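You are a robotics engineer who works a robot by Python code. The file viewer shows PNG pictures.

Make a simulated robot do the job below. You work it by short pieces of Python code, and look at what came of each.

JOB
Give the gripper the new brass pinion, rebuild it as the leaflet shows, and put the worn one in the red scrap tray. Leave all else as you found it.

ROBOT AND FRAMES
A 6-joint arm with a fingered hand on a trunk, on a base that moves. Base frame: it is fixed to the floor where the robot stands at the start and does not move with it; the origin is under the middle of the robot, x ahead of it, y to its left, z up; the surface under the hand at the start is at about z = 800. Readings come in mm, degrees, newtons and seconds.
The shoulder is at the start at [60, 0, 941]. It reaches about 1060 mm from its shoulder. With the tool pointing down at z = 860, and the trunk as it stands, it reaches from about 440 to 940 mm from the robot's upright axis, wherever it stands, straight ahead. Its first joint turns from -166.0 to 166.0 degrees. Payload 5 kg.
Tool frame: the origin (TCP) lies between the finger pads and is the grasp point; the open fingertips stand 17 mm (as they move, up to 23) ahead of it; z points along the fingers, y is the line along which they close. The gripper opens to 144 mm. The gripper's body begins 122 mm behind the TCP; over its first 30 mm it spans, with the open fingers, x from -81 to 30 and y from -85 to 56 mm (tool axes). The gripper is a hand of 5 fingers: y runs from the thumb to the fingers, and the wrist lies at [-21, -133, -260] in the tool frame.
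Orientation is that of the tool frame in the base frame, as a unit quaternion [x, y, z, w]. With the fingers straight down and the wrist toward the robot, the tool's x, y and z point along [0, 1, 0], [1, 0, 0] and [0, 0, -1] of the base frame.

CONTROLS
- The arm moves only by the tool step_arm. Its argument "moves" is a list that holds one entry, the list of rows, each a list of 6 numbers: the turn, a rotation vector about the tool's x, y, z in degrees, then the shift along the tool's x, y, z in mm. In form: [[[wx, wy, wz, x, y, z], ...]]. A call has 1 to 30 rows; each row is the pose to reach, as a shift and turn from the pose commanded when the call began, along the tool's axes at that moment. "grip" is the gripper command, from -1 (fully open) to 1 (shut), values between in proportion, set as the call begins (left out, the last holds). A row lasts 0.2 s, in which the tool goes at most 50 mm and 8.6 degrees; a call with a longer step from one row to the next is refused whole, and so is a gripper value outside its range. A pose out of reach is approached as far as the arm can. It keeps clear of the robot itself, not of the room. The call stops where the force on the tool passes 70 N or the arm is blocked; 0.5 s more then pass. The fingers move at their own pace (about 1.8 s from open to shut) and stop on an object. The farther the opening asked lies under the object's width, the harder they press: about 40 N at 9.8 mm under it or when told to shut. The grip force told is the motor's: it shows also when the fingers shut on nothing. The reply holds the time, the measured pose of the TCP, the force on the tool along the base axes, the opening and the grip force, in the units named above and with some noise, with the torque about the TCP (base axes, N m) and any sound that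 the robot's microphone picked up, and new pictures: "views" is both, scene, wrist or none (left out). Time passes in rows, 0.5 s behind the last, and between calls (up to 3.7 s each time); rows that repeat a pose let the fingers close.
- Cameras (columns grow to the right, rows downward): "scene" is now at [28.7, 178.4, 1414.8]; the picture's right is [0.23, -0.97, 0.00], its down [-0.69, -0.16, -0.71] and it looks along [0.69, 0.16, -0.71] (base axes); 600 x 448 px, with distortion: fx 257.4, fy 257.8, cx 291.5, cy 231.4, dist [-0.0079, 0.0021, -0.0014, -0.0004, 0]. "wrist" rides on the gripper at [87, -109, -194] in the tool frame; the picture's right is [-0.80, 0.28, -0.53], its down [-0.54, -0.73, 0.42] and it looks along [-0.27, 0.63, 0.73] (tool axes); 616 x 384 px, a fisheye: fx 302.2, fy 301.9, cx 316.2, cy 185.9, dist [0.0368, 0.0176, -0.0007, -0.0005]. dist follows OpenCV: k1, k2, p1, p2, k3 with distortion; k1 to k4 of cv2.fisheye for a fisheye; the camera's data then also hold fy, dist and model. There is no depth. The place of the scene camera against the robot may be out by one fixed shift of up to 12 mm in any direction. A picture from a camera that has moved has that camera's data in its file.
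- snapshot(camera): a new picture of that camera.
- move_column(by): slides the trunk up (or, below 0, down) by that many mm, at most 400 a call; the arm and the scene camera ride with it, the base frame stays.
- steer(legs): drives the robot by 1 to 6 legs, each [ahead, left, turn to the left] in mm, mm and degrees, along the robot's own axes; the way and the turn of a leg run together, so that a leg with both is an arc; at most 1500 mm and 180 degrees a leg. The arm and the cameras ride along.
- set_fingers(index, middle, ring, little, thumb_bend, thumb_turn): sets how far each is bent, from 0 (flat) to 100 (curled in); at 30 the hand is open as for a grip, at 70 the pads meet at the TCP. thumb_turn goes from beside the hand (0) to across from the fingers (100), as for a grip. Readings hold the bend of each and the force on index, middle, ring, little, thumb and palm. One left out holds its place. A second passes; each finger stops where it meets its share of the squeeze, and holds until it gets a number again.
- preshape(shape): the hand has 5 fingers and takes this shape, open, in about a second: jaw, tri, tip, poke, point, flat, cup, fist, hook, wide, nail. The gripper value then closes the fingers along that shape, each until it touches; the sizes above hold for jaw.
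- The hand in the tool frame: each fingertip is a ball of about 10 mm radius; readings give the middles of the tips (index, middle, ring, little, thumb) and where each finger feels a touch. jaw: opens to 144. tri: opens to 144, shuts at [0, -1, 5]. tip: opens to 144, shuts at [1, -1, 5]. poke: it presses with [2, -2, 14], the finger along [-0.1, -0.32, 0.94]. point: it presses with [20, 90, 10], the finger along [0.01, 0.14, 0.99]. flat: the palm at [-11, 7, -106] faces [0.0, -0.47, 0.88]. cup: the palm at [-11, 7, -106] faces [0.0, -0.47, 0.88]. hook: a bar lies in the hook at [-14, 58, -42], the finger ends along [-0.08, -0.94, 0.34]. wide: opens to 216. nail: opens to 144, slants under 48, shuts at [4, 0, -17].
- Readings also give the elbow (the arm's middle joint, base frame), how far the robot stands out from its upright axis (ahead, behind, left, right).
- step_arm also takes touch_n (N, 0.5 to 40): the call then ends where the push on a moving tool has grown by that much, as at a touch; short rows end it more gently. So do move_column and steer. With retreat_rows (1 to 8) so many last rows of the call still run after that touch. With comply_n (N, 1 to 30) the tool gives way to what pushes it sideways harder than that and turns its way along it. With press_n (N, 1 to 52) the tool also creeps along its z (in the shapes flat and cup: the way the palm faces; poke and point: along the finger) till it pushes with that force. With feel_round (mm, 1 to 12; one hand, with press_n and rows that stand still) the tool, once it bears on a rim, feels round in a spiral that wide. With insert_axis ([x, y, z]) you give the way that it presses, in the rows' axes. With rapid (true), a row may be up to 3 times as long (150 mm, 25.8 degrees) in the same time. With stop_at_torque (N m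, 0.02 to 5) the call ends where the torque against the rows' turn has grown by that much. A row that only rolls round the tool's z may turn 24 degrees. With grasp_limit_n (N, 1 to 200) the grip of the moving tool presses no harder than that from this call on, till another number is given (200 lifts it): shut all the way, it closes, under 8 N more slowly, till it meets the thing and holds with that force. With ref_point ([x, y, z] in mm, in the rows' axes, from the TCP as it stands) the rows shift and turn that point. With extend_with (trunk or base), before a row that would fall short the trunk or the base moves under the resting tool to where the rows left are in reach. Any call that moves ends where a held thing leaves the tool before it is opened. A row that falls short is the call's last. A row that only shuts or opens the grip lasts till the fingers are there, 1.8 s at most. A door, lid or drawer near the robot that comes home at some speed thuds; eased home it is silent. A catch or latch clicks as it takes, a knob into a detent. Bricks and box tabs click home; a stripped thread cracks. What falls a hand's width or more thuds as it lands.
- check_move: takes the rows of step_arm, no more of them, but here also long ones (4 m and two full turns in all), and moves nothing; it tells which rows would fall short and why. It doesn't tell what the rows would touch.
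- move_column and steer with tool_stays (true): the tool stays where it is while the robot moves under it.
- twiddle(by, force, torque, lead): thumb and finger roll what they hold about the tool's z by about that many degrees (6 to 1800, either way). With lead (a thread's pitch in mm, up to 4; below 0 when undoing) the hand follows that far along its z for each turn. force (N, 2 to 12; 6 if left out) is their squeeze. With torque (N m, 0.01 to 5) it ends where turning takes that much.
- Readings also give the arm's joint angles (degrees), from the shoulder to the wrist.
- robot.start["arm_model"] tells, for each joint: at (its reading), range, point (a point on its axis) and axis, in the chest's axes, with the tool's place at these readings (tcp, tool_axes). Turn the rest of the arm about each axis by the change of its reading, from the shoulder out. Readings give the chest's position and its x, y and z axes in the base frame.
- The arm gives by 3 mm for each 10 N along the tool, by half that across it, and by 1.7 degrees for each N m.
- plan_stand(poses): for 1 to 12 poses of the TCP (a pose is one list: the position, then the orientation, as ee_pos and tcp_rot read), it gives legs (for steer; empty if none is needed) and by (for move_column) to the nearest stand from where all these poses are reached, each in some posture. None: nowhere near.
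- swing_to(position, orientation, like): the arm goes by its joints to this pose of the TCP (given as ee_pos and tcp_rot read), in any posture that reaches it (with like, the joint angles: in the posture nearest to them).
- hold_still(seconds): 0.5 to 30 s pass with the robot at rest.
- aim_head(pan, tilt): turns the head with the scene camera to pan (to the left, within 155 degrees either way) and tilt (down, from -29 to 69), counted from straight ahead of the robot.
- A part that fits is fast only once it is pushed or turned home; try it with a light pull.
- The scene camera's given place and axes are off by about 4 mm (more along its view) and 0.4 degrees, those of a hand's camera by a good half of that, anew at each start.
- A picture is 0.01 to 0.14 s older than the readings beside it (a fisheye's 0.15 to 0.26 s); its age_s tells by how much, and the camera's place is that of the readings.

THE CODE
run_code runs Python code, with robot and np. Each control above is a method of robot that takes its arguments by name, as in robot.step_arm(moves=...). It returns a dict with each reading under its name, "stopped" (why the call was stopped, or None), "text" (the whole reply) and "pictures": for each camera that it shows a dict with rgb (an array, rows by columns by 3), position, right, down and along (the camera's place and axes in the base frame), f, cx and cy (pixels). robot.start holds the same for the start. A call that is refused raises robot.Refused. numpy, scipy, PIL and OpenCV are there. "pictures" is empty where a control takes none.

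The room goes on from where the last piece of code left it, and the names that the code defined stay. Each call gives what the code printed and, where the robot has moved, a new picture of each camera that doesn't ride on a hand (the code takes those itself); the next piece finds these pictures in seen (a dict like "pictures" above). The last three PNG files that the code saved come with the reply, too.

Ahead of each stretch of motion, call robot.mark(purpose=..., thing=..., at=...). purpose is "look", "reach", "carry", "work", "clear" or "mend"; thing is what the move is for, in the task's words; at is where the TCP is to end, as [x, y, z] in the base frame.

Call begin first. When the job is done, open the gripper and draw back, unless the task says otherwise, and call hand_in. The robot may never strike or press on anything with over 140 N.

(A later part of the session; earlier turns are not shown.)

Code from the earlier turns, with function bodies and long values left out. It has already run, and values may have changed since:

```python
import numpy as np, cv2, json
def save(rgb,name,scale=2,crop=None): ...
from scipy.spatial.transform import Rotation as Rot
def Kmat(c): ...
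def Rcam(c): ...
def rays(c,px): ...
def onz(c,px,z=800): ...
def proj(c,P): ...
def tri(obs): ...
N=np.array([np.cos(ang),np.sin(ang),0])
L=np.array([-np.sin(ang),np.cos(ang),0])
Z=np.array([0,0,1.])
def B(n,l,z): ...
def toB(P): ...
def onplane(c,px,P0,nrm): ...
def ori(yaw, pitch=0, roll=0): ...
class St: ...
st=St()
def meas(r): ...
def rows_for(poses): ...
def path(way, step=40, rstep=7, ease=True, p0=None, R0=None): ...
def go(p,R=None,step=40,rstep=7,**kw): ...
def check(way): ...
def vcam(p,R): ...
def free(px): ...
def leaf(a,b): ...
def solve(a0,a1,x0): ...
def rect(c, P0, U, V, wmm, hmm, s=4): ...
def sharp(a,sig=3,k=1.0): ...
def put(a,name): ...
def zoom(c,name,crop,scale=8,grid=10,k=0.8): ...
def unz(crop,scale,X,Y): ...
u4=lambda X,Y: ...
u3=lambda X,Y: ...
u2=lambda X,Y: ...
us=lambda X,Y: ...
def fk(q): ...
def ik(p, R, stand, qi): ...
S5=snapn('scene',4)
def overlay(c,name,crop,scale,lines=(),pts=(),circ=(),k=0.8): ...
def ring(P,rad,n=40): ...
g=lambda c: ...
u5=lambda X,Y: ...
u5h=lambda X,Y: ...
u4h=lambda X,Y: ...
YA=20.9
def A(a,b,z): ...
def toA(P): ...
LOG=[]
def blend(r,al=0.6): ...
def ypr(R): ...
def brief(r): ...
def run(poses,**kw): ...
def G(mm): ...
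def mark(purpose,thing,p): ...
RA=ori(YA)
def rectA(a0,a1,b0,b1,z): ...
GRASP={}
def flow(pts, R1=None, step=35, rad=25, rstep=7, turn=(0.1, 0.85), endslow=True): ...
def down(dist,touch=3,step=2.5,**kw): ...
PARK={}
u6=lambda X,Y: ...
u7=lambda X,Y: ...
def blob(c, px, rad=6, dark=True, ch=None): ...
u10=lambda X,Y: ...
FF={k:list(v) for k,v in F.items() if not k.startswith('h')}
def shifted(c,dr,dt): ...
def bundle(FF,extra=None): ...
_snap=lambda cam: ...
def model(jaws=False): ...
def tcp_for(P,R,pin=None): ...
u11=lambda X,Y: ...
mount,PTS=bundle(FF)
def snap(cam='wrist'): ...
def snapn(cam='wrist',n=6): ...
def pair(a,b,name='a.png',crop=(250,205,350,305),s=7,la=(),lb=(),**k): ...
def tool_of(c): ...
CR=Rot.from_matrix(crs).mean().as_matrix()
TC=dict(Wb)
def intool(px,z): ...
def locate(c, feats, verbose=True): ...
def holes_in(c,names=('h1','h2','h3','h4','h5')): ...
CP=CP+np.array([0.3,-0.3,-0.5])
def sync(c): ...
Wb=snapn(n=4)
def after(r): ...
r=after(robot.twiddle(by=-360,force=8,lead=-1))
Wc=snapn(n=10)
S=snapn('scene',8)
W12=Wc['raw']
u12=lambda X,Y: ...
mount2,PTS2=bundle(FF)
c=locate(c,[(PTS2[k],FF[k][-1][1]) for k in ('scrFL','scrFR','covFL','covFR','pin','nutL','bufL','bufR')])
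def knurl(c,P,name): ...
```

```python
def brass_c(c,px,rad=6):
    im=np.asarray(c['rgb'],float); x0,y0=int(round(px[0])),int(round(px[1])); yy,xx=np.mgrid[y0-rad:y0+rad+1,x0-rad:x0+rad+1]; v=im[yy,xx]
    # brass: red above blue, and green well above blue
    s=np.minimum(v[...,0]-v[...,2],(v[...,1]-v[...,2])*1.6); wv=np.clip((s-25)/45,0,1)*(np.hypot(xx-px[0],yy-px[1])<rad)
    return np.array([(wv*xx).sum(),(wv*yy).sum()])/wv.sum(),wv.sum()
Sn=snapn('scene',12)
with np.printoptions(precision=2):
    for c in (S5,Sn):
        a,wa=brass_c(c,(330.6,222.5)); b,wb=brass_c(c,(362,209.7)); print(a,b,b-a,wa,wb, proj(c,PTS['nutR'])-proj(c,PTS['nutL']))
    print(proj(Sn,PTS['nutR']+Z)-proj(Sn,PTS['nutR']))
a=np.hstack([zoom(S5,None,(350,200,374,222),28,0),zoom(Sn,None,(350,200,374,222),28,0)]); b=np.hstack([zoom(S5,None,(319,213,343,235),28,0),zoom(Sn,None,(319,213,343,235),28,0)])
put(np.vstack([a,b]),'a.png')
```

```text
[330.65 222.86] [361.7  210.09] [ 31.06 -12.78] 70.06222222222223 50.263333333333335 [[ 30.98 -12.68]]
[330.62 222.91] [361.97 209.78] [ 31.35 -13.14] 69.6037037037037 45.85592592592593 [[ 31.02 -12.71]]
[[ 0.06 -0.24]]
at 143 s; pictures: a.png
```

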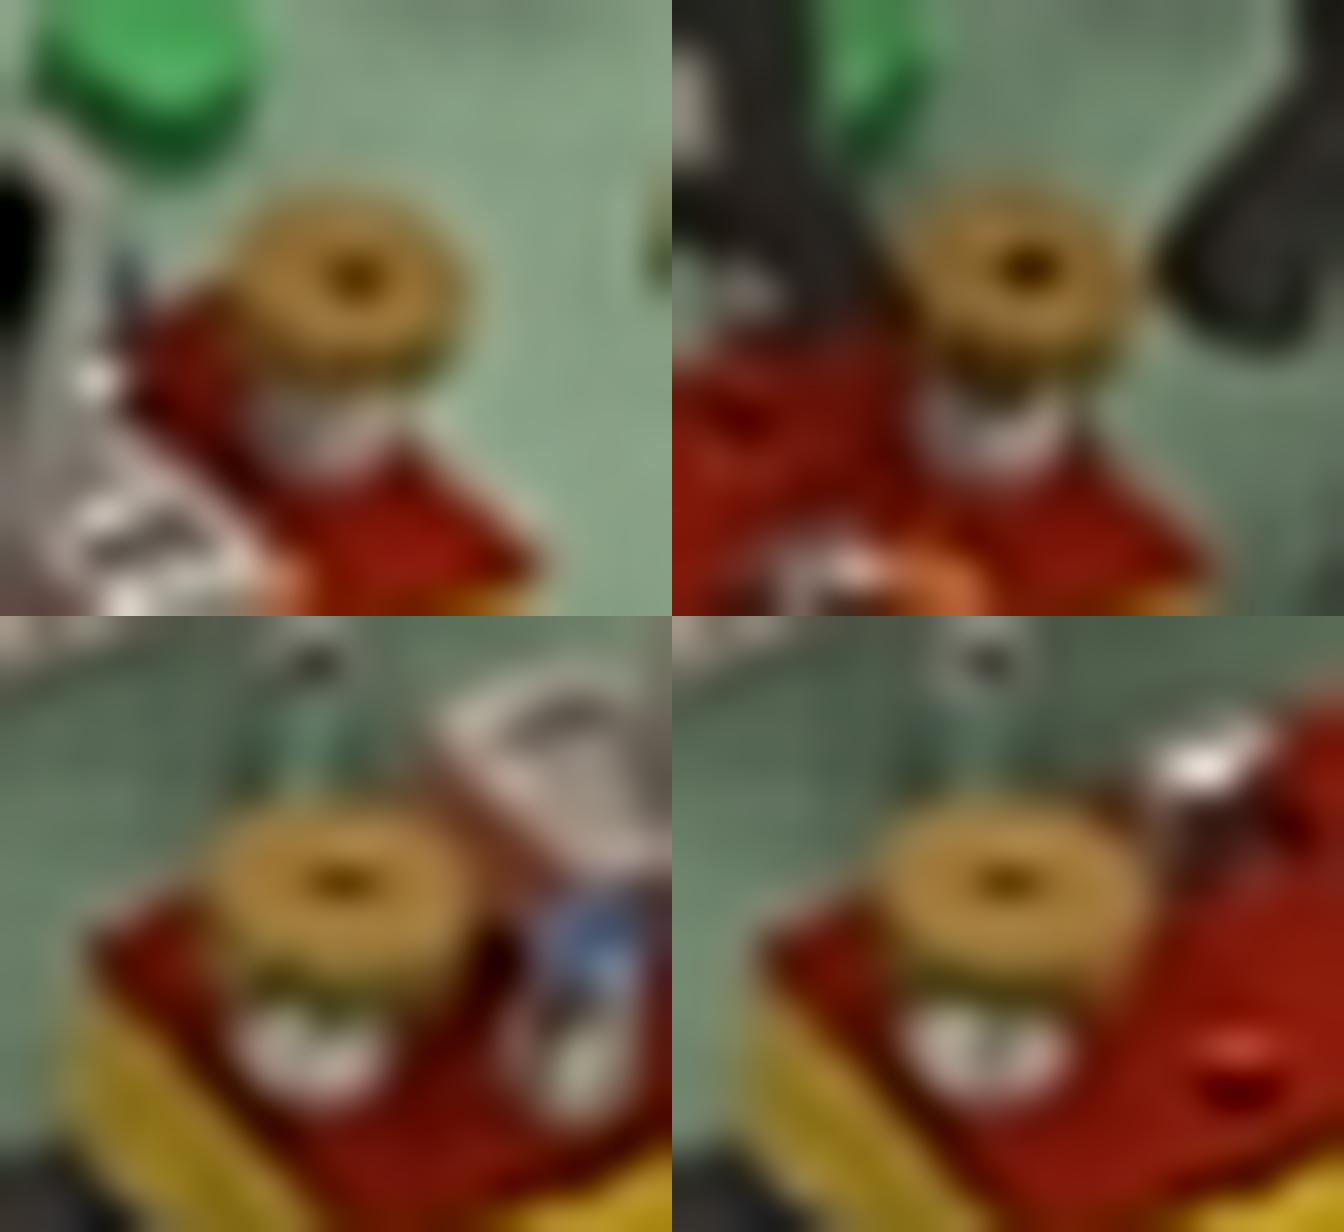

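```python
STAND=(-20.8,-151.9,-0.3,940)
qc=np.array(r['joint angles'])
for b in (-60,60):
    q=qc.copy(); print('nut',b)
    for y in range(75,-136,-15):
        q,e,pts=ik(A(0,b,892),ori(YA+y),STAND,q); print(y,q,round(e,1),'wrist',pts[5],'elbow',pts[3])
check([(st.p,ori(YA+y)) for y in range(45,-121,-15)])
```

```text
nut -60
75 [  26.1   37.9    0.    63.5  -11.6  122.9 -165.6] 0.0 wrist [ 488.1 -650.9 1152.2] elbow [ 205.7 -353.8 1195.3]
60 [  27.9   32.3    0.    72.3   -0.2  108.6 -148.7] 0.0 wrist [ 453.7 -643.2 1152.2] elbow [ 182.7 -339.7 1218.1]
45 [  29.1   26.6    0.    81.     9.    94.7 -133.4] 0.0 wrist [ 422.5 -626.9 1152.2] elbow [ 160.4 -320.8 1239. ]
30 [  29.6   20.9    0.    89.3   16.4   81.1 -118.5] 0.0 wrist [ 396.5 -603.1 1152.2] elbow [ 139.4 -298.3 1256.8]
15 [  29.    15.4    0.    96.8   21.7   67.7 -102.9] 0.0 wrist [ 377.6 -573.4 1152.2] elbow [ 120.4 -273.9 1270.9]
0 [ 27.4  10.4   0.  103.2  23.8  54.6 -85.1] 0.0 wrist [ 367.  -539.7 1152.2] elbow [ 103.6 -250.  1281. ]
-15 [ 24.7   6.4   0.  108.2  20.   42.6 -62.4] 0.0 wrist [ 365.5 -504.5 1152.2] elbow [  90.  -229.4 1287.4]
-30 [ 20.9   3.6   0.  111.4   6.1  34.  -31.4] 0.0 wrist [ 373.1 -470.1 1152.3] elbow [  80.9 -214.6 1290.8]
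-45 [ 16.4   2.6   0.  112.7 -17.8  32.8   5.8] 0.0 wrist [ 389.5 -438.9 1152.3] elbow [  78.6 -206.9 1291.9]
-60 [ 12.    3.3   0.  111.8 -39.2  39.9  36.1] 0.0 wrist [ 413.3 -412.9 1152.3] elbow [  85.  -205.9 1291.1]
-75 [  8.    5.8   0.  108.9 -51.8  51.7  55.1] 0.0 wrist [ 443.  -394.  1152.3] elbow [ 100.4 -209.5 1288.2]
-90 [  5.1   9.7   0.  104.2 -58.7  65.1  66.8] 0.0 wrist [ 476.7 -383.4 1152.3] elbow [ 123.2 -216.  1282.4]
-105 [  3.2  14.5   0.   98.  -62.7  78.8  74.5] 0.0 wrist [ 511.9 -381.9 1152.3] elbow [ 150.5 -224.6 1273. ]
-120 [  2.6  19.9   0.   90.7 -65.4  92.4  79.9] 0.0 wrist [ 546.3 -389.5 1152.3] elbow [ 179.5 -235.1 1259.6]
-135 [  2.8  25.6   0.   82.5 -67.9 106.   83.7] 0.0 wrist [ 577.5 -405.8 1152.3] elbow [ 207.6 -247.9 1242.4]
nut 60
75 [  18.    23.2    0.    86.    -0.9  107.1 -154.6] 0.0 wrist [ 486.2 -530.9 1152.2] elbow [ 172.1 -282.6 1250. ]
60 [  19.6   18.2    0.    93.1    8.2   95.1 -140. ] 0.0 wrist [ 451.8 -523.2 1152.2] elbow [ 147.6 -268.6 1264.2]
45 [  20.5   12.8    0.   100.2   15.9   82.8 -125.6] 0.0 wrist [ 420.6 -506.9 1152.2] elbow [ 123.  -250.2 1276.4]
30 [  20.4    7.4    0.   106.9   21.9   70.3 -110.6] 0.0 wrist [ 394.6 -483.1 1152.2] elbow [  98.8 -229.1 1285.9]
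15 [ 19.    2.3   0.  113.   25.2  57.6 -93.6] 0.0 wrist [ 375.7 -453.4 1152.2] elbow [  75.7 -207.7 1292.1]
0 [ 16.3  -2.2   0.  118.   23.7  45.4 -72.4] 0.0 wrist [ 365.1 -419.8 1152.2] elbow [  54.9 -189.1 1295.2]
-15 [ 12.3  -5.6   0.  121.5  13.   35.3 -43.3] 0.0 wrist [ 363.6 -384.6 1152.2] elbow [  38.2 -176.4 1296.1]
-30 [  7.3  -7.3   0.  123.2 -10.1  31.4  -5.1] 0.0 wrist [ 371.3 -350.2 1152.3] elbow [  29.  -171.1 1296.1]
-45 [  2.   -7.1   0.  123.  -34.7  36.7  30.1] 0.0 wrist [ 387.6 -318.9 1152.3] elbow [  30.2 -172.3 1296.1]
-60 [ -2.8  -4.9   0.  120.8 -50.   47.9  52.8] 0.0 wrist [ 411.4 -292.9 1152.3] elbow [  43.  -176.7 1296. ]
-75 [ -6.5  -1.2   0.  116.9 -58.   60.9  66.6] 0.0 wrist [ 441.2 -274.  1152.3] elbow [  65.5 -181.7 1294.7]
-90 [ -8.8   3.5   0.  111.6 -62.1  74.1  75.8] 0.0 wrist [ 474.8 -263.4 1152.3] elbow [  94.4 -186.2 1290.9]
-105 [ -9.8   8.8   0.  105.3 -64.3  86.9  82.4] 0.0 wrist [ 510.  -261.9 1152.3] elbow [ 125.9 -191.  1283.9]
-120 [ -9.7  14.2   0.   98.4 -65.7  99.2  87.5] 0.0 wrist [ 544.4 -269.6 1152.3] elbow [ 157.2 -197.1 1273.6]
-135 [ -8.6  19.5   0.   91.3 -66.7 111.1  91.8] 0.0 wrist [ 575.6 -285.8 1152.3] elbow [ 186.2 -205.4 1260.8]
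would fall short: row 12 (row 12: joint 6 at its end (1 is at the shoulder); short by 1.0 mm and 159.0 degrees; another posture of the arm reaches the last pose; with extend_with the robot looks for a place from which the rows are in reach)
fingertips at the last pose, as now bent (base frame): [[642.0, -339.0, 889.0], [634.0, -307.0, 962.0], [612.0, -299.0, 974.0], [595.0, -294.0, 983.0], [649.0, -290.0, 891.0]]
at 143 s; pictures: scene
```

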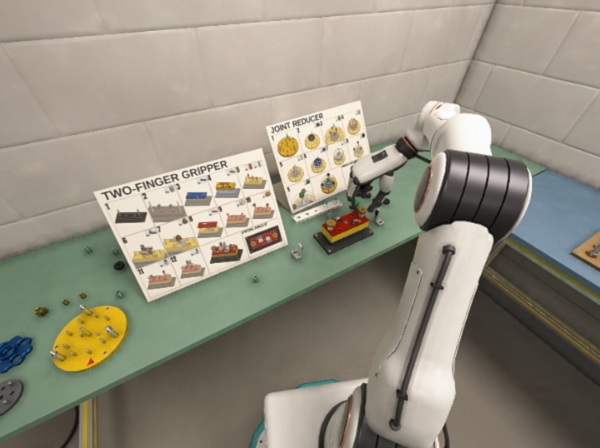

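```python
d_=mount2-mount; CP=CP+CR@d_[3:]; CR=CR@Rot.from_rotvec(np.radians(d_[:3])).as_matrix(); TC['position']=CP; TC['right'],TC['down'],TC['along']=CR.T
mount=mount2; PTS=PTS2; C0=A(-1.3,0.3,0); H4,H5=PTS['h4'].copy(),PTS['h5'].copy()
print('fitL',intool((312.3,251.4),-1.3),'fitR',intool((315.7,252.3),-2),'nut gripped',intool((314.0,251.0),0))
q=intool((310.1,251.8),5.8); print('nut in tool',q)
NP=np.array([0.5,-1.3,0])
def raw(poses,quiet=False,**kw):
    # as run, but the commanded pose is kept as it is
    r=robot.step_arm(moves=[rows_for(poses)],**kw); st.last=r; LOG.append(r)
    if r['stopped']: st.p,st.R=meas(r)
    else: st.p,st.R=np.array(poses[-1][0],float),poses[-1][1]
    if not quiet or r['stopped']: brief(r)
    return r
def npose(ax,z,y): R=ori(YA+y); return (np.r_[ax[:2],z]-R@NP,R)
def sweep(ax,z0,z1,y0,y1,st_=13):
    n=int(np.ceil(abs(y1-y0)/st_))+1; w_=np.ones(n); w_[0]=w_[-1]=0.5; u=np.cumsum(w_)/w_.sum()
    return [npose(ax,z0+(z1-z0)*f,y0+(y1-y0)*f) for f in u]
ax=st.p+st.R@q; print(toA(ax))
```

```text
fitL [ 1.8 -3.8 -1.3] fitR [-0.8 -3.4 -2. ] nut gripped [-0. -2.  0.]
nut in tool [ 0.3 -1.2  5.8]
[ -0.5 -61.5 889.7]
at 143 s; pictures: none, as the robot has not moved
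```

```python
mark('work','right thumb nut',A(1,-61,894))
zn=890.6
r=raw([(st.p,st.R)]+sweep(ax,st.p[2]-0.5,zn,60,-60),grip=G(37))
Wa=snapn(n=3)
r=raw([(st.p,st.R)],grip=1,grasp_limit_n=8)
zn+=0.45
r=raw(sweep(ax,zn-0.45,zn,-60,60))
Wb=snapn(n=3); pair(Wa,Wb)
```

```text
t 146.4 A [ -1.2 -61.8 890.4] ypr [-39.43, 0.52, -0.24] F [0.3, 0.8, 0.9] T [0.01, -0.01, 0.03] open 33.6 gf 0.1 ff [0.1, 0.1, 0.0, 0.0, 0.1, 0.0] tips [ 0.1 27.5  6. ] [  0.3 -30.    5.4] stopped None
t 147.7 A [ -1.5 -61.8 890.5] ypr [-39.33, 0.26, -0.25] F [-0.1, 0.3, 0.3] T [0.0, 0.02, -0.01] open 19.3 gf 7.9 ff [7.8, 0.0, 0.0, 0.1, 8.2, 0.0] tips [ 1.2 18.5  6. ] [  0.1 -24.1   3.7] stopped None
    ['mean force: [-0.31, -0.11, 0.19]', 'touch: [[1.4, 12.4, 5.4], -, -, -, [-0.6, -15.3, 4.1]]']
t 150.6 A [  2.5 -60.4 891.1] ypr [80.71, -0.55, -0.27] F [0.8, 2.8, -0.6] T [0.01, -0.02, -0.02] open 18.3 gf 7.9 ff [9.3, 0.0, 0.0, 0.0, 6.8, 0.0] tips [ 1.1 19.8  6.1] [  0.7 -23.3   3.8] stopped None
    ['touch: [[1.6, 12.9, 6.0], -, -, -, [0.0, -13.9, 5.4]]']
at 151 s; pictures: scene, a.png
```

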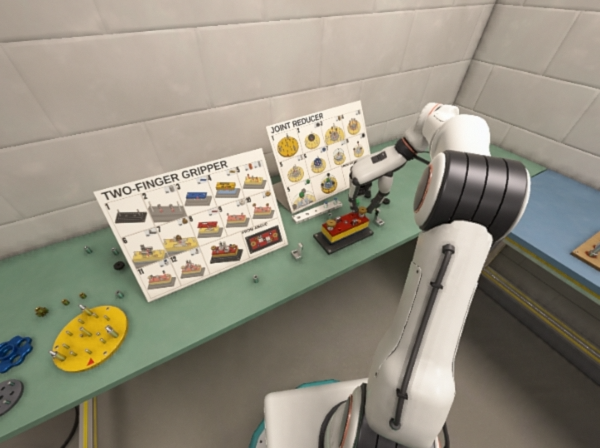

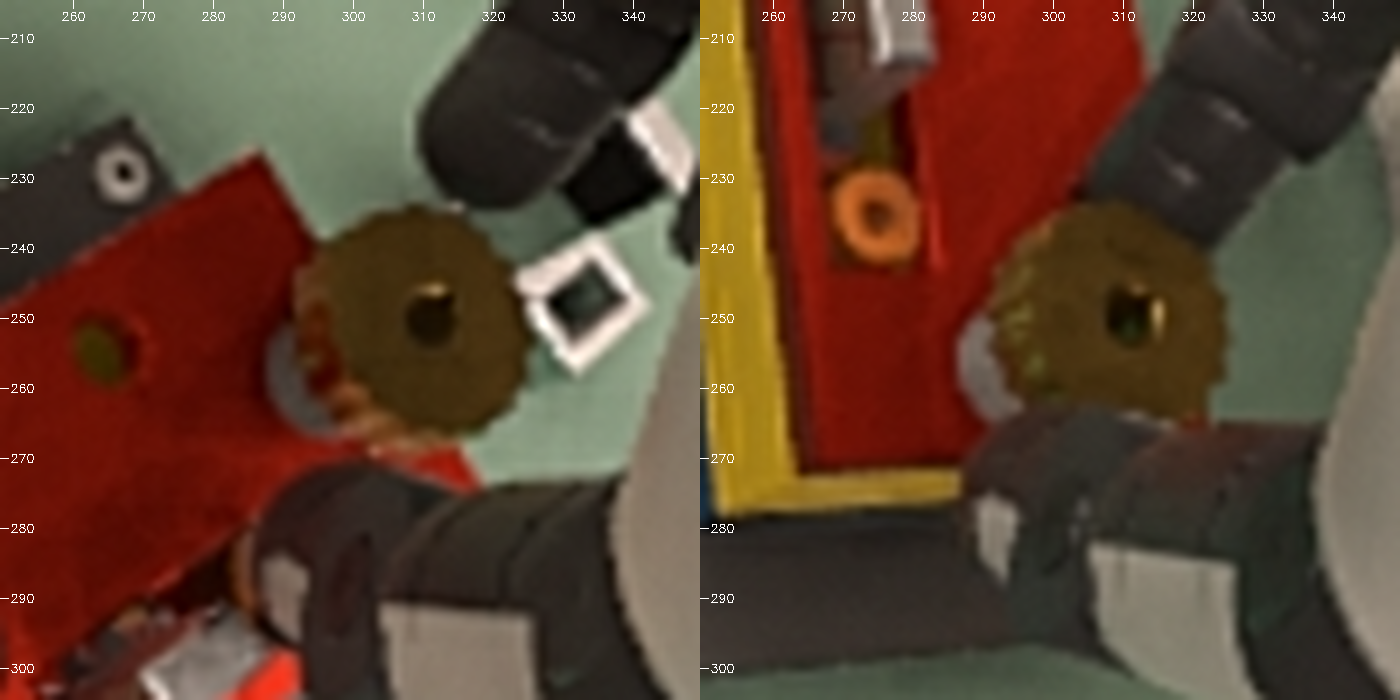

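```python
import re
def meanF(r):
    m=re.search(r'mean force: \[(.*?)\]',r['text']); return np.array(eval('['+m.group(1)+']')) if m else np.array(r['contact_force'])
NP=np.array([1.2,-1.2,0]); ax=st.p+st.R@NP-st.R@np.array([0,0.7,0])
def undo_stroke(ax,zn,dz=0.45,test=True,F=8):
    r=raw([npose(ax,zn,60)]+sweep(ax,zn,zn,60,-60),quiet=True,grip=G(37))
    rows=[(st.p,st.R)]+sweep(ax,zn,zn+dz,-60,60)
    if test: rows+=[npose(ax,zn+dz+1.5,60)]+[npose(ax,zn+dz+3,60)]*3
    r=raw(rows,grip=1,grasp_limit_n=F)
    return r,zn+dz
NUTIMG=[]
for i in range(4):
    r,zn=undo_stroke(ax,zn)
    NUTIMG.append(snapn(n=3))
    if r['stopped'] or meanF(r)[2]>-1.5: break
print(i,zn)
put(np.hstack([overlay(c,None,(275,225,335,285),6) for c in NUTIMG]),'a.png')
```

```text
t 158.9 A [  1.1 -60.6 891.7] ypr [80.94, -0.1, -0.24] F [5.1, 1.8, -3.3] T [0.01, -0.02, -0.02] open 19.4 gf 8.1 ff [9.0, 0.0, 0.1, 0.0, 5.8, 0.0] tips [ 0.  19.7  7.3] [ -1.3 -22.7   3.9] stopped None
    ['mean force: [5.02, 0.99, -4.06]', 'touch: [[1.5, 12.5, 7.8], -, -, -, [-1.2, -13.9, 4.3]]']
t 166.3 A [  0.8 -60.9 894.1] ypr [80.94, 0.02, -0.23] F [5.0, 0.6, -5.4] T [0.0, -0.03, 0.0] open 21.6 gf 7.2 ff [7.1, 0.1, 0.0, 0.0, 5.4, 0.0] tips [ 0.5 20.7  5.9] [ -0.9 -23.    4.3] stopped None
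    ['mean force: [3.96, 0.69, -3.99]', 'touch: [[0.1, 13.0, 5.7], -, -, -, [-2.1, -14.1, 3.1]]']
t 173.9 A [  1.2 -61.2 892.2] ypr [81.05, -0.23, -0.02] F [6.3, 1.8, -4.3] T [0.03, -0.03, -0.03] open 22.8 gf 8.0 ff [8.4, 0.0, 0.1, 0.1, 5.8, 0.1] tips [ 0.1 20.8  5.9] [ -1.6 -22.4   3.6] stopped None
    ['mean force: [5.93, 1.93, -4.06]', 'touch: [[0.9, 13.9, 6.2], -, -, -, [-1.0, -13.0, 3.4]]']
t 181.3 A [ -0.5 -60.  895.6] ypr [81.17, -0.34, -0.03] F [5.9, 1.3, -3.8] T [0.04, 0.0, -0.01] open 19.8 gf 8.2 ff [7.9, 0.0, 0.0, 0.0, 6.2, 0.0] tips [-0.4 21.3  6.5] [ -2.3 -22.8   4.2] stopped None
    ['mean force: [5.73, 0.65, -5.0]', 'touch: [[0.3, 14.6, 5.4], -, -, -, [-0.5, -12.7, 4.1]]']
3 892.8500000000003
at 181 s; pictures: scene, a.png
```

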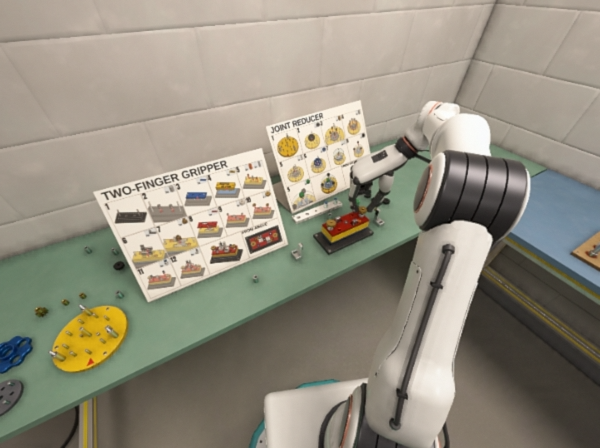

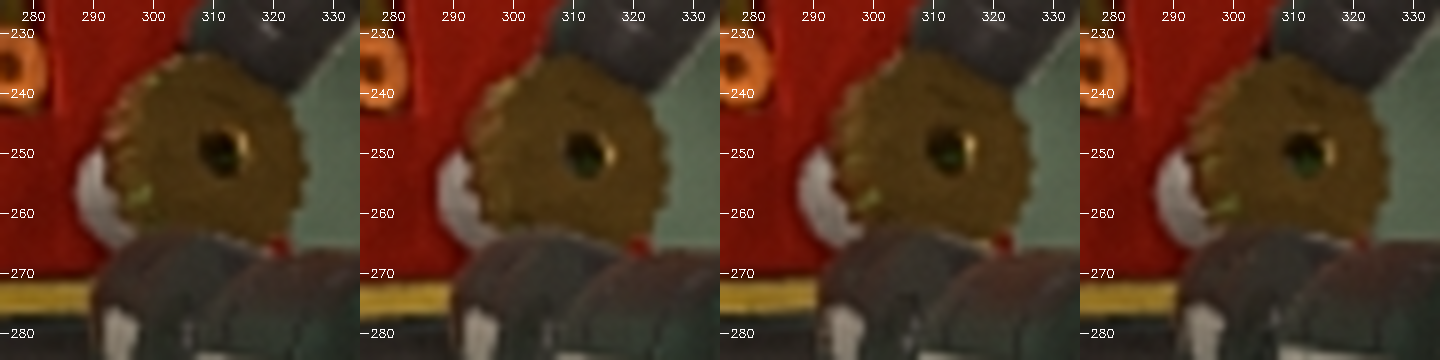

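```python
OFF=np.array([1.6,0.3,0])
def npose(ax,z,y): R=ori(YA+y); return (np.r_[ax[:2],z]-R@NP+OFF*(y+60)/120,R)
def nut_rise(c):
    # height of the right nut's top over its first height, by the hand camera against the cover
    c=locate(c,[(PTS['bufR'],blob(c,proj(c,PTS['bufR'])[0],4)[0]),(PTS['bufL'],blob(c,proj(c,PTS['bufL'])[0],4)[0]),(PTS['nutL'],blob(c,proj(c,PTS['nutL'])[0],6)[0])],False)
    px=blob(c,(312,250),7)[0]; a=proj(c,PTS['nutR'])[0]; d=proj(c,PTS['nutR']+Z)[0]-a
    return round(float((px-a)@d/(d@d)),2)
print([nut_rise(c) for c in [Wc,Wb]+NUTIMG])
for i in range(4):
    r,zn=undo_stroke(ax,zn)
    NUTIMG.append(snapn(n=3)); print(nut_rise(NUTIMG[-1]))
    if r['stopped'] or meanF(r)[2]>-1.5: break
print(i,zn)
put(np.hstack([overlay(c,None,(275,225,335,285),6) for c in NUTIMG[4:]]),'a.png')
```

```text
[0.74, 1.23, 0.35, 1.32, 2.11, 2.07]
t 188.7 A [  2.3 -61.9 892.8] ypr [80.82, 0.01, -0.11] F [0.2, 0.3, -4.8] T [0.03, -0.01, -0.03] open 22.0 gf 8.4 ff [6.6, 0.0, 0.0, 0.0, 6.5, 0.0] tips [-0.1 20.1  6.3] [  1.6 -23.2   4.1] stopped None
    ['mean force: [-0.69, 0.4, -5.36]', 'touch: [[1.2, 12.4, 5.9], -, -, -, [0.2, -13.7, 4.4]]']
2.92
t 196.1 A [  2.8 -60.9 894.9] ypr [80.94, -0.23, -0.02] F [3.9, 1.6, -4.5] T [0.07, -0.04, 0.02] open 21.0 gf 8.0 ff [8.3, 0.1, 0.1, 0.1, 5.8, 0.1] tips [-0.2 19.5  5.3] [ -0.1 -22.8   3.8] stopped None
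    ['mean force: [2.14, 1.62, -4.47]', 'touch: [[0.5, 12.4, 6.6], -, -, -, [-1.2, -14.0, 4.0]]']
3.16
t 203.7 A [  2.7 -60.6 894.6] ypr [81.05, -0.23, -0.02] F [3.0, -0.9, -2.9] T [-0.04, -0.05, -0.02] open 24.4 gf 7.7 ff [5.5, 0.1, 0.0, 0.1, 6.7, 0.1] tips [ 1.4 21.5  5. ] [ -0.2 -22.1   3.7] stopped None
    ['mean force: [3.36, -2.22, -3.32]', 'touch: [[0.7, 13.2, 4.8], -, -, -, [-0.1, -13.9, 4.2]]']
2.97
t 211.3 A [  2.6 -60.9 894.8] ypr [80.82, 0.0, 0.0] F [0.0, 1.3, -2.3] T [0.05, -0.04, 0.03] open 21.4 gf 8.2 ff [5.6, 0.0, 0.0, 0.1, 5.1, 0.1] tips [-0.7 21.8  5.9] [ -0.7 -22.4   3.7] stopped None
    ['mean force: [-0.25, 0.17, -2.27]', 'touch: [[1.9, 14.0, 5.5], -, -, -, [2.4, -12.6, 4.3]]']
4.05
3 894.6500000000004
at 211 s; pictures: scene, a.png
```

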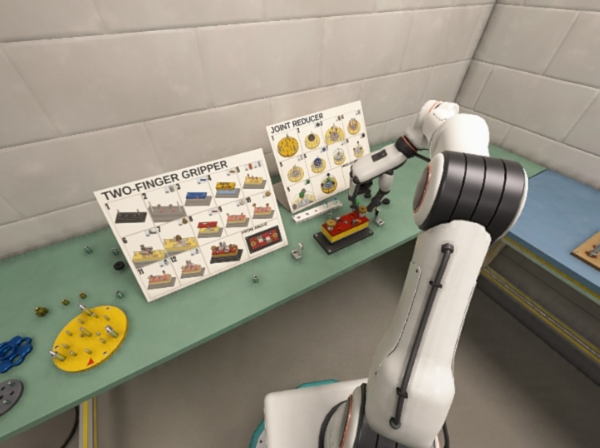

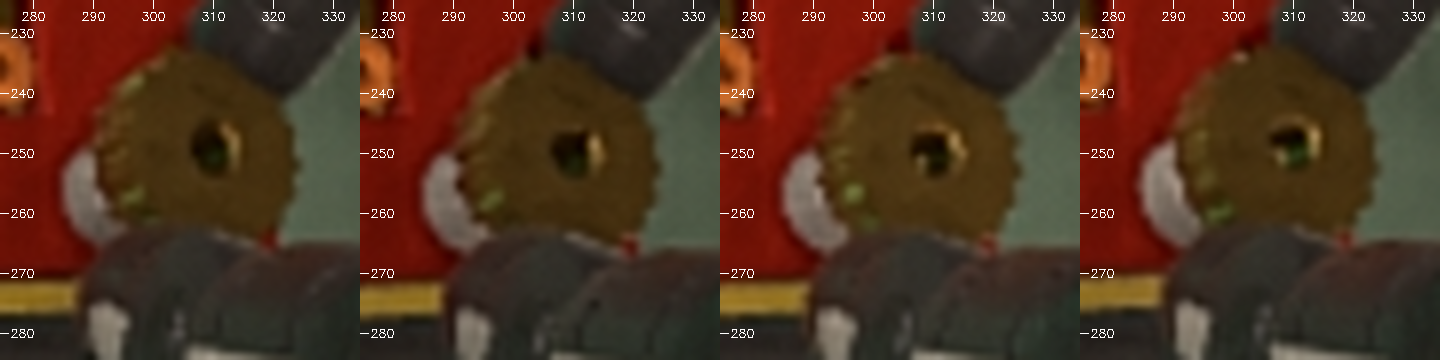

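```python
zn=892.3; NUTIMG=[]; turns=4.0
for i in range(4):
    r,zn=undo_stroke(ax,zn,dz=0.333); turns+=1/3
    NUTIMG.append(snapn(n=3)); print(round(turns,2),nut_rise(NUTIMG[-1]))
    if r['stopped'] or meanF(r)[2]>-1.3: break
put(np.hstack([overlay(c,None,(275,225,335,285),6) for c in NUTIMG]),'a.png')
```

```text
t 218.6 A [  1.9 -60.5 895.2] ypr [80.94, -0.12, 0.11] F [1.7, 0.0, -1.6] T [0.01, -0.01, -0.02] open 19.0 gf 8.0 ff [8.1, 0.0, 0.0, 0.1, 7.4, 0.1] tips [ 0.3 19.8  6. ] [  0.2 -23.7   3.7] stopped None
    ['mean force: [2.75, 0.42, -1.35]', 'touch: [[1.5, 12.1, 5.8], -, -, -, [2.1, -15.2, 5.1]]']
4.33 3.3
t 226.0 A [  1.6 -60.4 896.4] ypr [80.82, -0.23, -0.02] F [0.1, -0.7, -0.7] T [0.02, 0.01, -0.01] open 22.6 gf 8.2 ff [7.0, 0.0, 0.1, 0.0, 7.6, 0.1] tips [ 1.2 21.7  4.8] [ -0.5 -21.5   4.1] stopped None
    ['mean force: [0.41, -1.37, -0.95]', 'touch: [[1.3, 13.9, 5.0], -, -, -, [1.9, -12.1, 4.7]]']
4.67 6.26
at 226 s; pictures: scene, a.png
```

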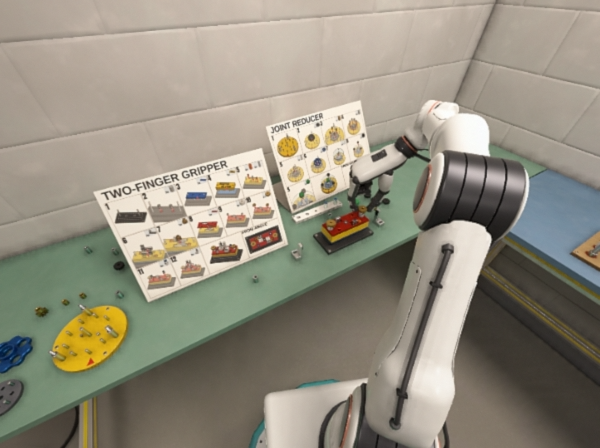

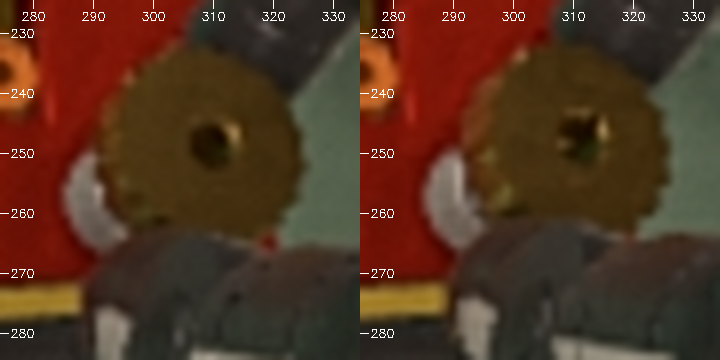

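```python
mark('carry','right thumb nut',A(-15,-212,815))
p0=st.p.copy()
r=run([(p0+Z*d,st.R) for d in (2,4.5,8,12,17)],touch_n=4)
Wb=snapn(n=4); pair(NUTIMG[-1],Wb)
```

```text
t 227.5 A [  2.  -61.1 912.4] ypr [80.71, -0.11, -0.01] F [0.0, 1.0, -0.4] T [0.0, -0.01, 0.03] open 22.6 gf 8.2 ff [7.2, 0.1, 0.0, 0.0, 7.2, 0.1] tips [ 1.2 21.7  4.8] [  0.  -21.1   3.9] stopped None
    ['touch: [[1.3, 14.1, 4.9], -, -, -, [2.3, -12.7, 4.2]]']
at 228 s; pictures: scene, a.png
```

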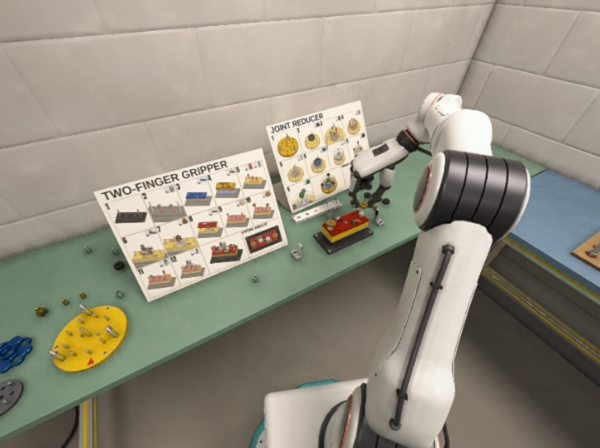

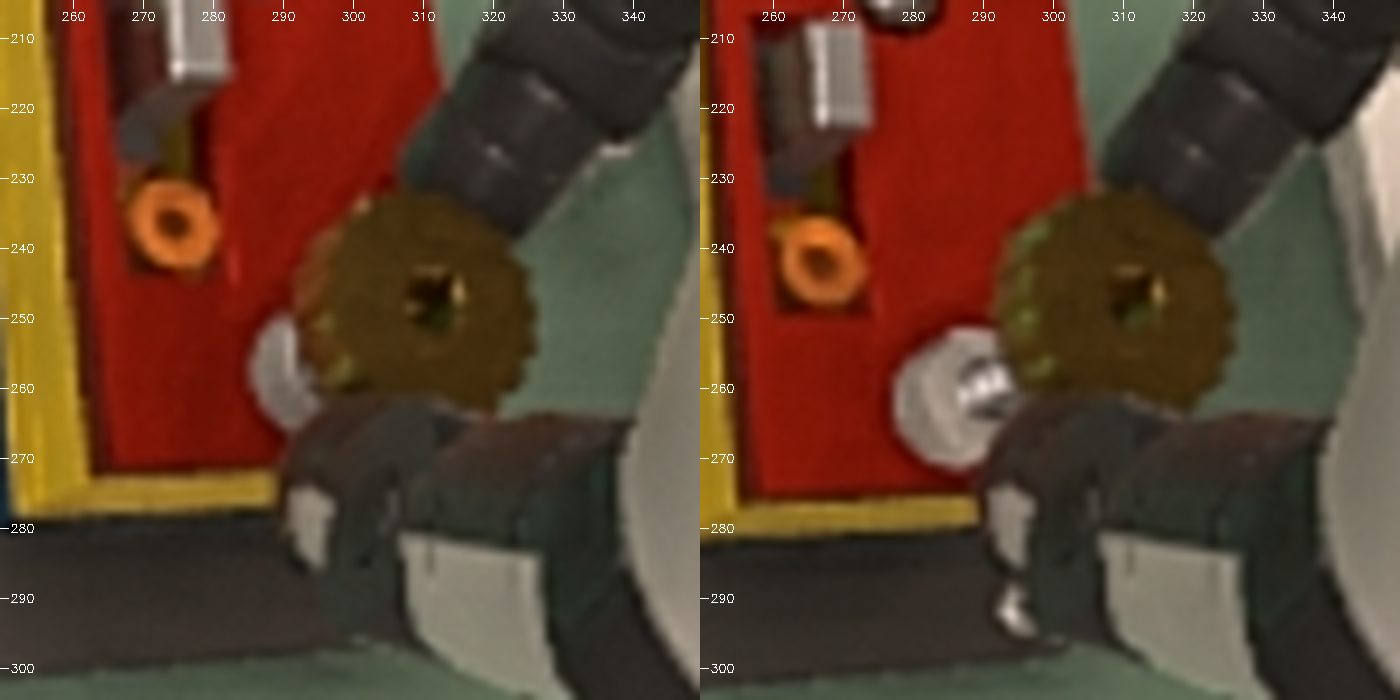

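```python
r=run(flow([A(0,-100,918),A(-15,-212,918),A(-15,-212,823)],RA,turn=(0.05,0.7),rad=40))
r=down(12,touch=2.5,step=2)
Wa=snapn(n=3); PARK['nutR']=dict(pose=meas(r),img=Wa)
mark('clear','right thumb nut',st.p+Z*30)
r=run([(st.p+Z*0.5,st.R)],grip=G(38))
Wb=snapn(n=4); PARK['nutR']['free']=Wb; pair(Wa,Wb)
```

```text
t 231.2 A [ -15.  -210.4  822.2] ypr [20.94, 0.06, -0.09] F [0.5, -0.2, -0.4] T [-0.03, 0.01, -0.02] open 22.6 gf 7.8 ff [7.1, 0.0, 0.0, 0.0, 7.1, 0.1] tips [ 1.2 21.7  4.8] [  0.  -21.1   3.9] stopped None
    ['touch: [[1.6, 14.7, 4.5], -, -, -, [2.1, -12.6, 3.1]]']
t 232.7 A [ -15.5 -212.1  818.6] ypr [20.94, 0.06, -0.09] F [-0.4, 0.7, 0.6] T [0.01, 0.04, 0.0] open 22.6 gf 7.9 ff [7.2, 0.0, 0.1, 0.0, 8.8, 0.1] tips [ 1.2 21.7  4.8] [  0.  -21.1   3.9] stopped stopped in row 5: the force on the tool changed by as much as was asked; the commanded pose now lies on the row's line, as far along as the tool got
    ['touch: [[2.1, 13.0, 5.0], -, -, -, [2.9, -15.0, 5.7]]', "stopped in row 5: the force on the tool changed by as much as was asked; the commanded pose now lies on the row's line, as far along as the tool got"]
t 234.2 A [ -15.8 -212.4  818.9] ypr [20.94, 0.04, -0.25] F [0.3, 0.1, 0.1] T [-0.01, 0.01, -0.03] open 37.5 gf 0.1 ff [0.1, 0.0, 0.1, 0.0, 0.0, 0.2] tips [-0.2 29.3  5.9] [ -0.1 -29.5   4. ] stopped None
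at 234 s; pictures: scene, a.png
```

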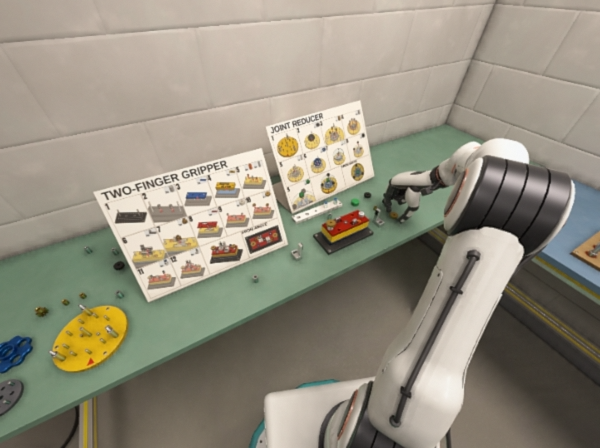

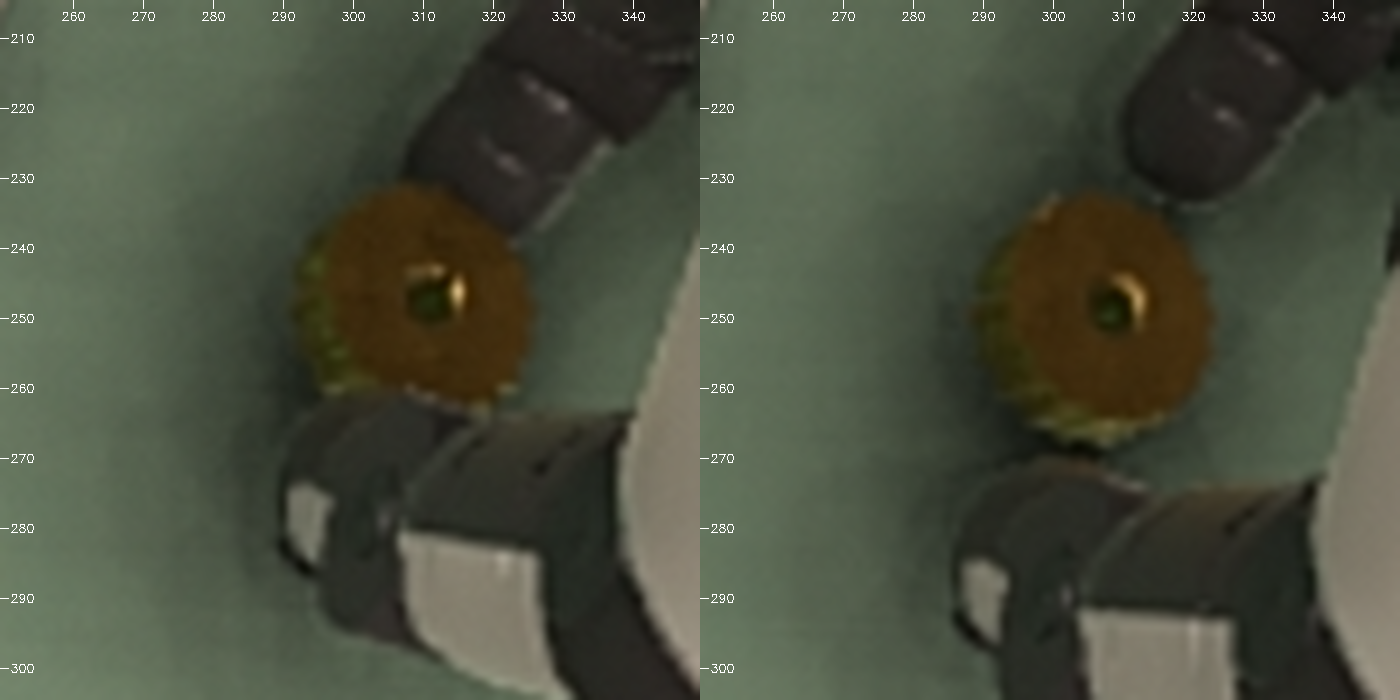

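```python
PN={'R':onz(Wb,(308.7,248.7),811.5)}; print(toA(PN['R']))
ax=A(0,59.8,0); OFF=np.array([1.0,0.2,0]); tg,R_=npose(ax,888.3,-60)
mark('reach','left thumb nut',tg)
r=run(flow([np.r_[st.p[:2],925],np.r_[tg[:2],925],tg+Z*20],R_,turn=(0.25,0.9),rad=35))
Wa=snapn(n=5)
overlay(Wa,'a.png',(200,170,360,320),8,model())
print(blob(Wa,proj(Wa,PTS['nutL'])[0],7)[0],proj(Wa,PTS['nutL']))
```

```text
[ -14.5 -209.8  811.5]
t 238.6 A [ -0.1  59.2 909.2] ypr [-39.33, -0.1, 0.05] F [0.7, -0.1, -0.7] T [-0.01, -0.01, 0.06] open 37.6 gf 0.0 ff [0.0, 0.0, 0.0, 0.0, 0.0, 0.0] tips [-0.2 29.3  5.9] [ -0.1 -29.5   4. ] stopped None
[301.8 256.2] [[300.5 256.2]]
at 239 s; pictures: scene, a.png
```

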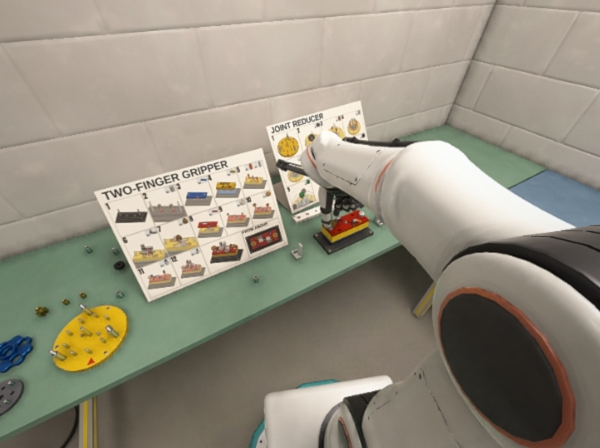

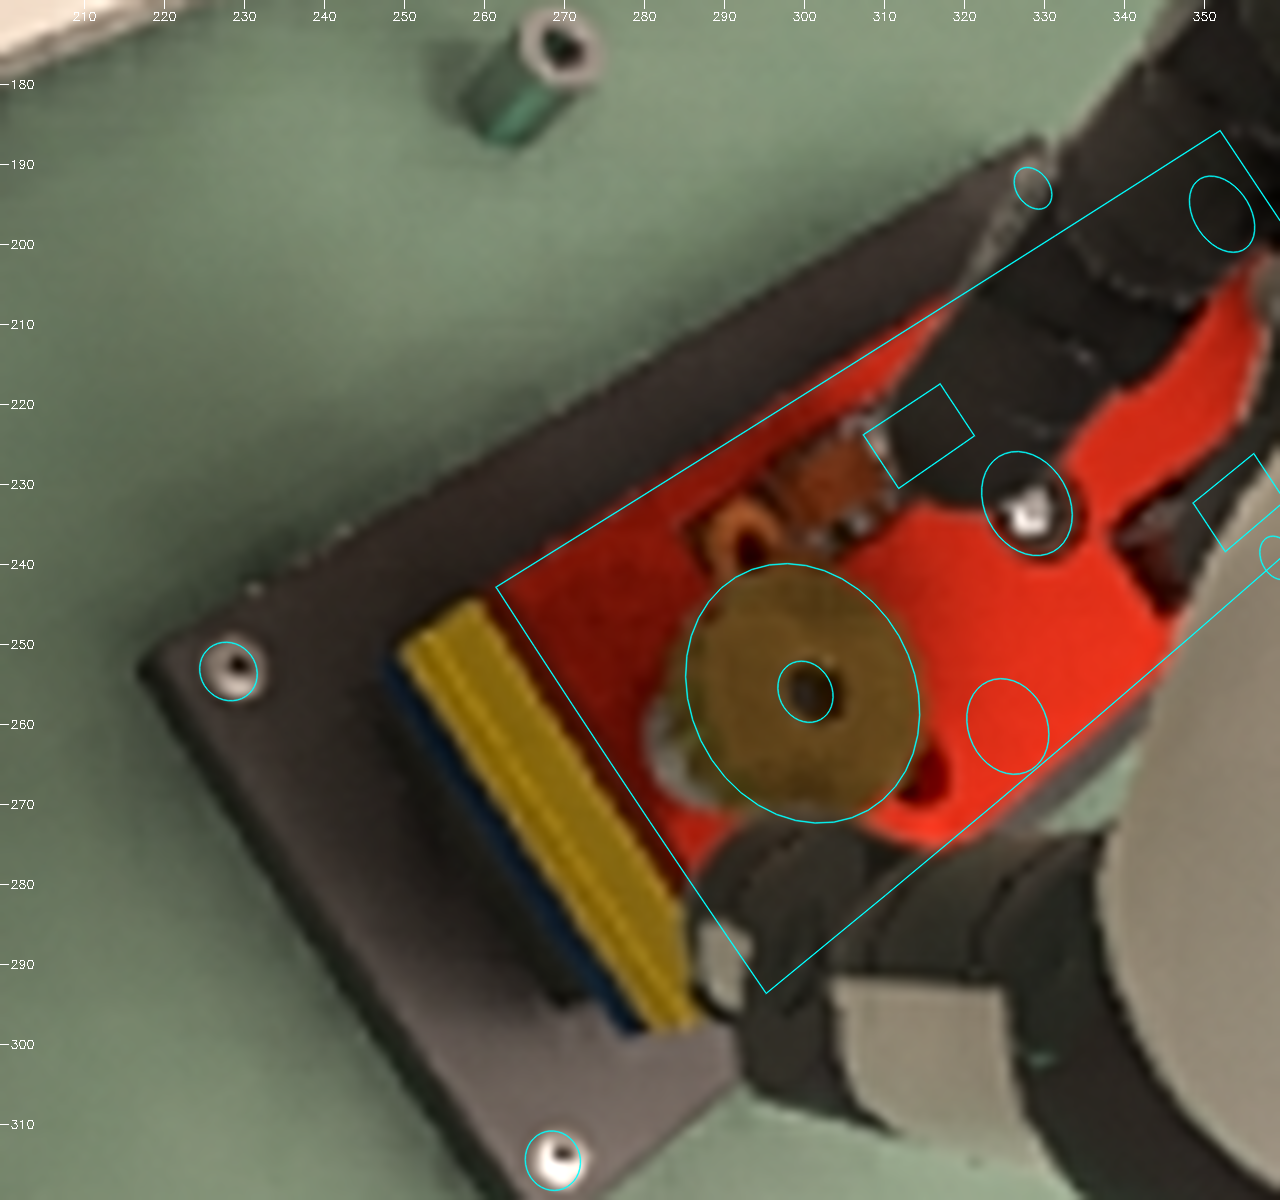

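```python
sync(Wa); ax=onz(Wa,(300.9,256.1),888.2); print(toA(ax),toA(st.p))
Y0,Y1=-50,70
def npose(ax,z,y): R=ori(YA+y); return (np.r_[ax[:2],z]-R@NP+OFF*(y-Y0)/120,R)
zn=888.5
r=raw(path([npose(ax,zn,Y0)],step=8,rstep=4))
pre=snapn(n=4)
mark('work','left thumb nut',A(0,60,893))
r=raw([(st.p,st.R)],grip=1,grasp_limit_n=10)
Wa=snapn(n=4); GRASP['nutL']=dict(pose=meas(r),img=Wa,pre=pre,r=r)
r=raw(sweep(ax,zn,zn+0.33,Y0,Y1,st_=10),stop_at_torque=0.6); zn+=0.33
Wb=snapn(n=4); pair(Wa,Wb)
```

```text
[ -0.5  59.2 888.2] [ -0.3  57.9 908.6]
t 239.9 A [ -1.3  58.9 888. ] ypr [-28.82, -0.3, 0.17] F [-0.5, 0.4, -0.3] T [-0.02, -0.01, 0.01] open 37.5 gf 0.0 ff [0.3, 0.0, 0.0, 0.0, 0.1, 0.1] tips [-0.2 29.3  5.9] [ -0.1 -29.5   4. ] stopped None
t 241.4 A [ -1.9  58.8 888.8] ypr [-28.92, -0.3, 0.17] F [-0.5, -1.1, -0.3] T [-0.02, -0.03, -0.02] open 21.8 gf 10.2 ff [9.8, 0.0, 0.0, 0.1, 9.4, 0.0] tips [ 1.4 20.   6.1] [ -0.2 -23.3   4.3] stopped None
    ['mean force: [0.01, -0.29, 0.09]', 'touch: [[1.5, 12.5, 6.2], -, -, -, [0.8, -13.7, 4.1]]']
t 244.5 A [  2.5  59.4 888.6] ypr [91.37, -0.23, -0.23] F [2.4, -1.2, -0.2] T [-0.01, -0.05, -0.01] open 21.5 gf 10.7 ff [9.4, 0.0, 0.0, 0.0, 10.5, 0.1] tips [ 1.4 20.   6.1] [ -0.2 -23.3   4.3] stopped None
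    ['touch: [[1.5, 12.5, 4.4], -, -, -, [1.9, -14.7, 3.9]]']
at 244 s; pictures: scene, a.png
```

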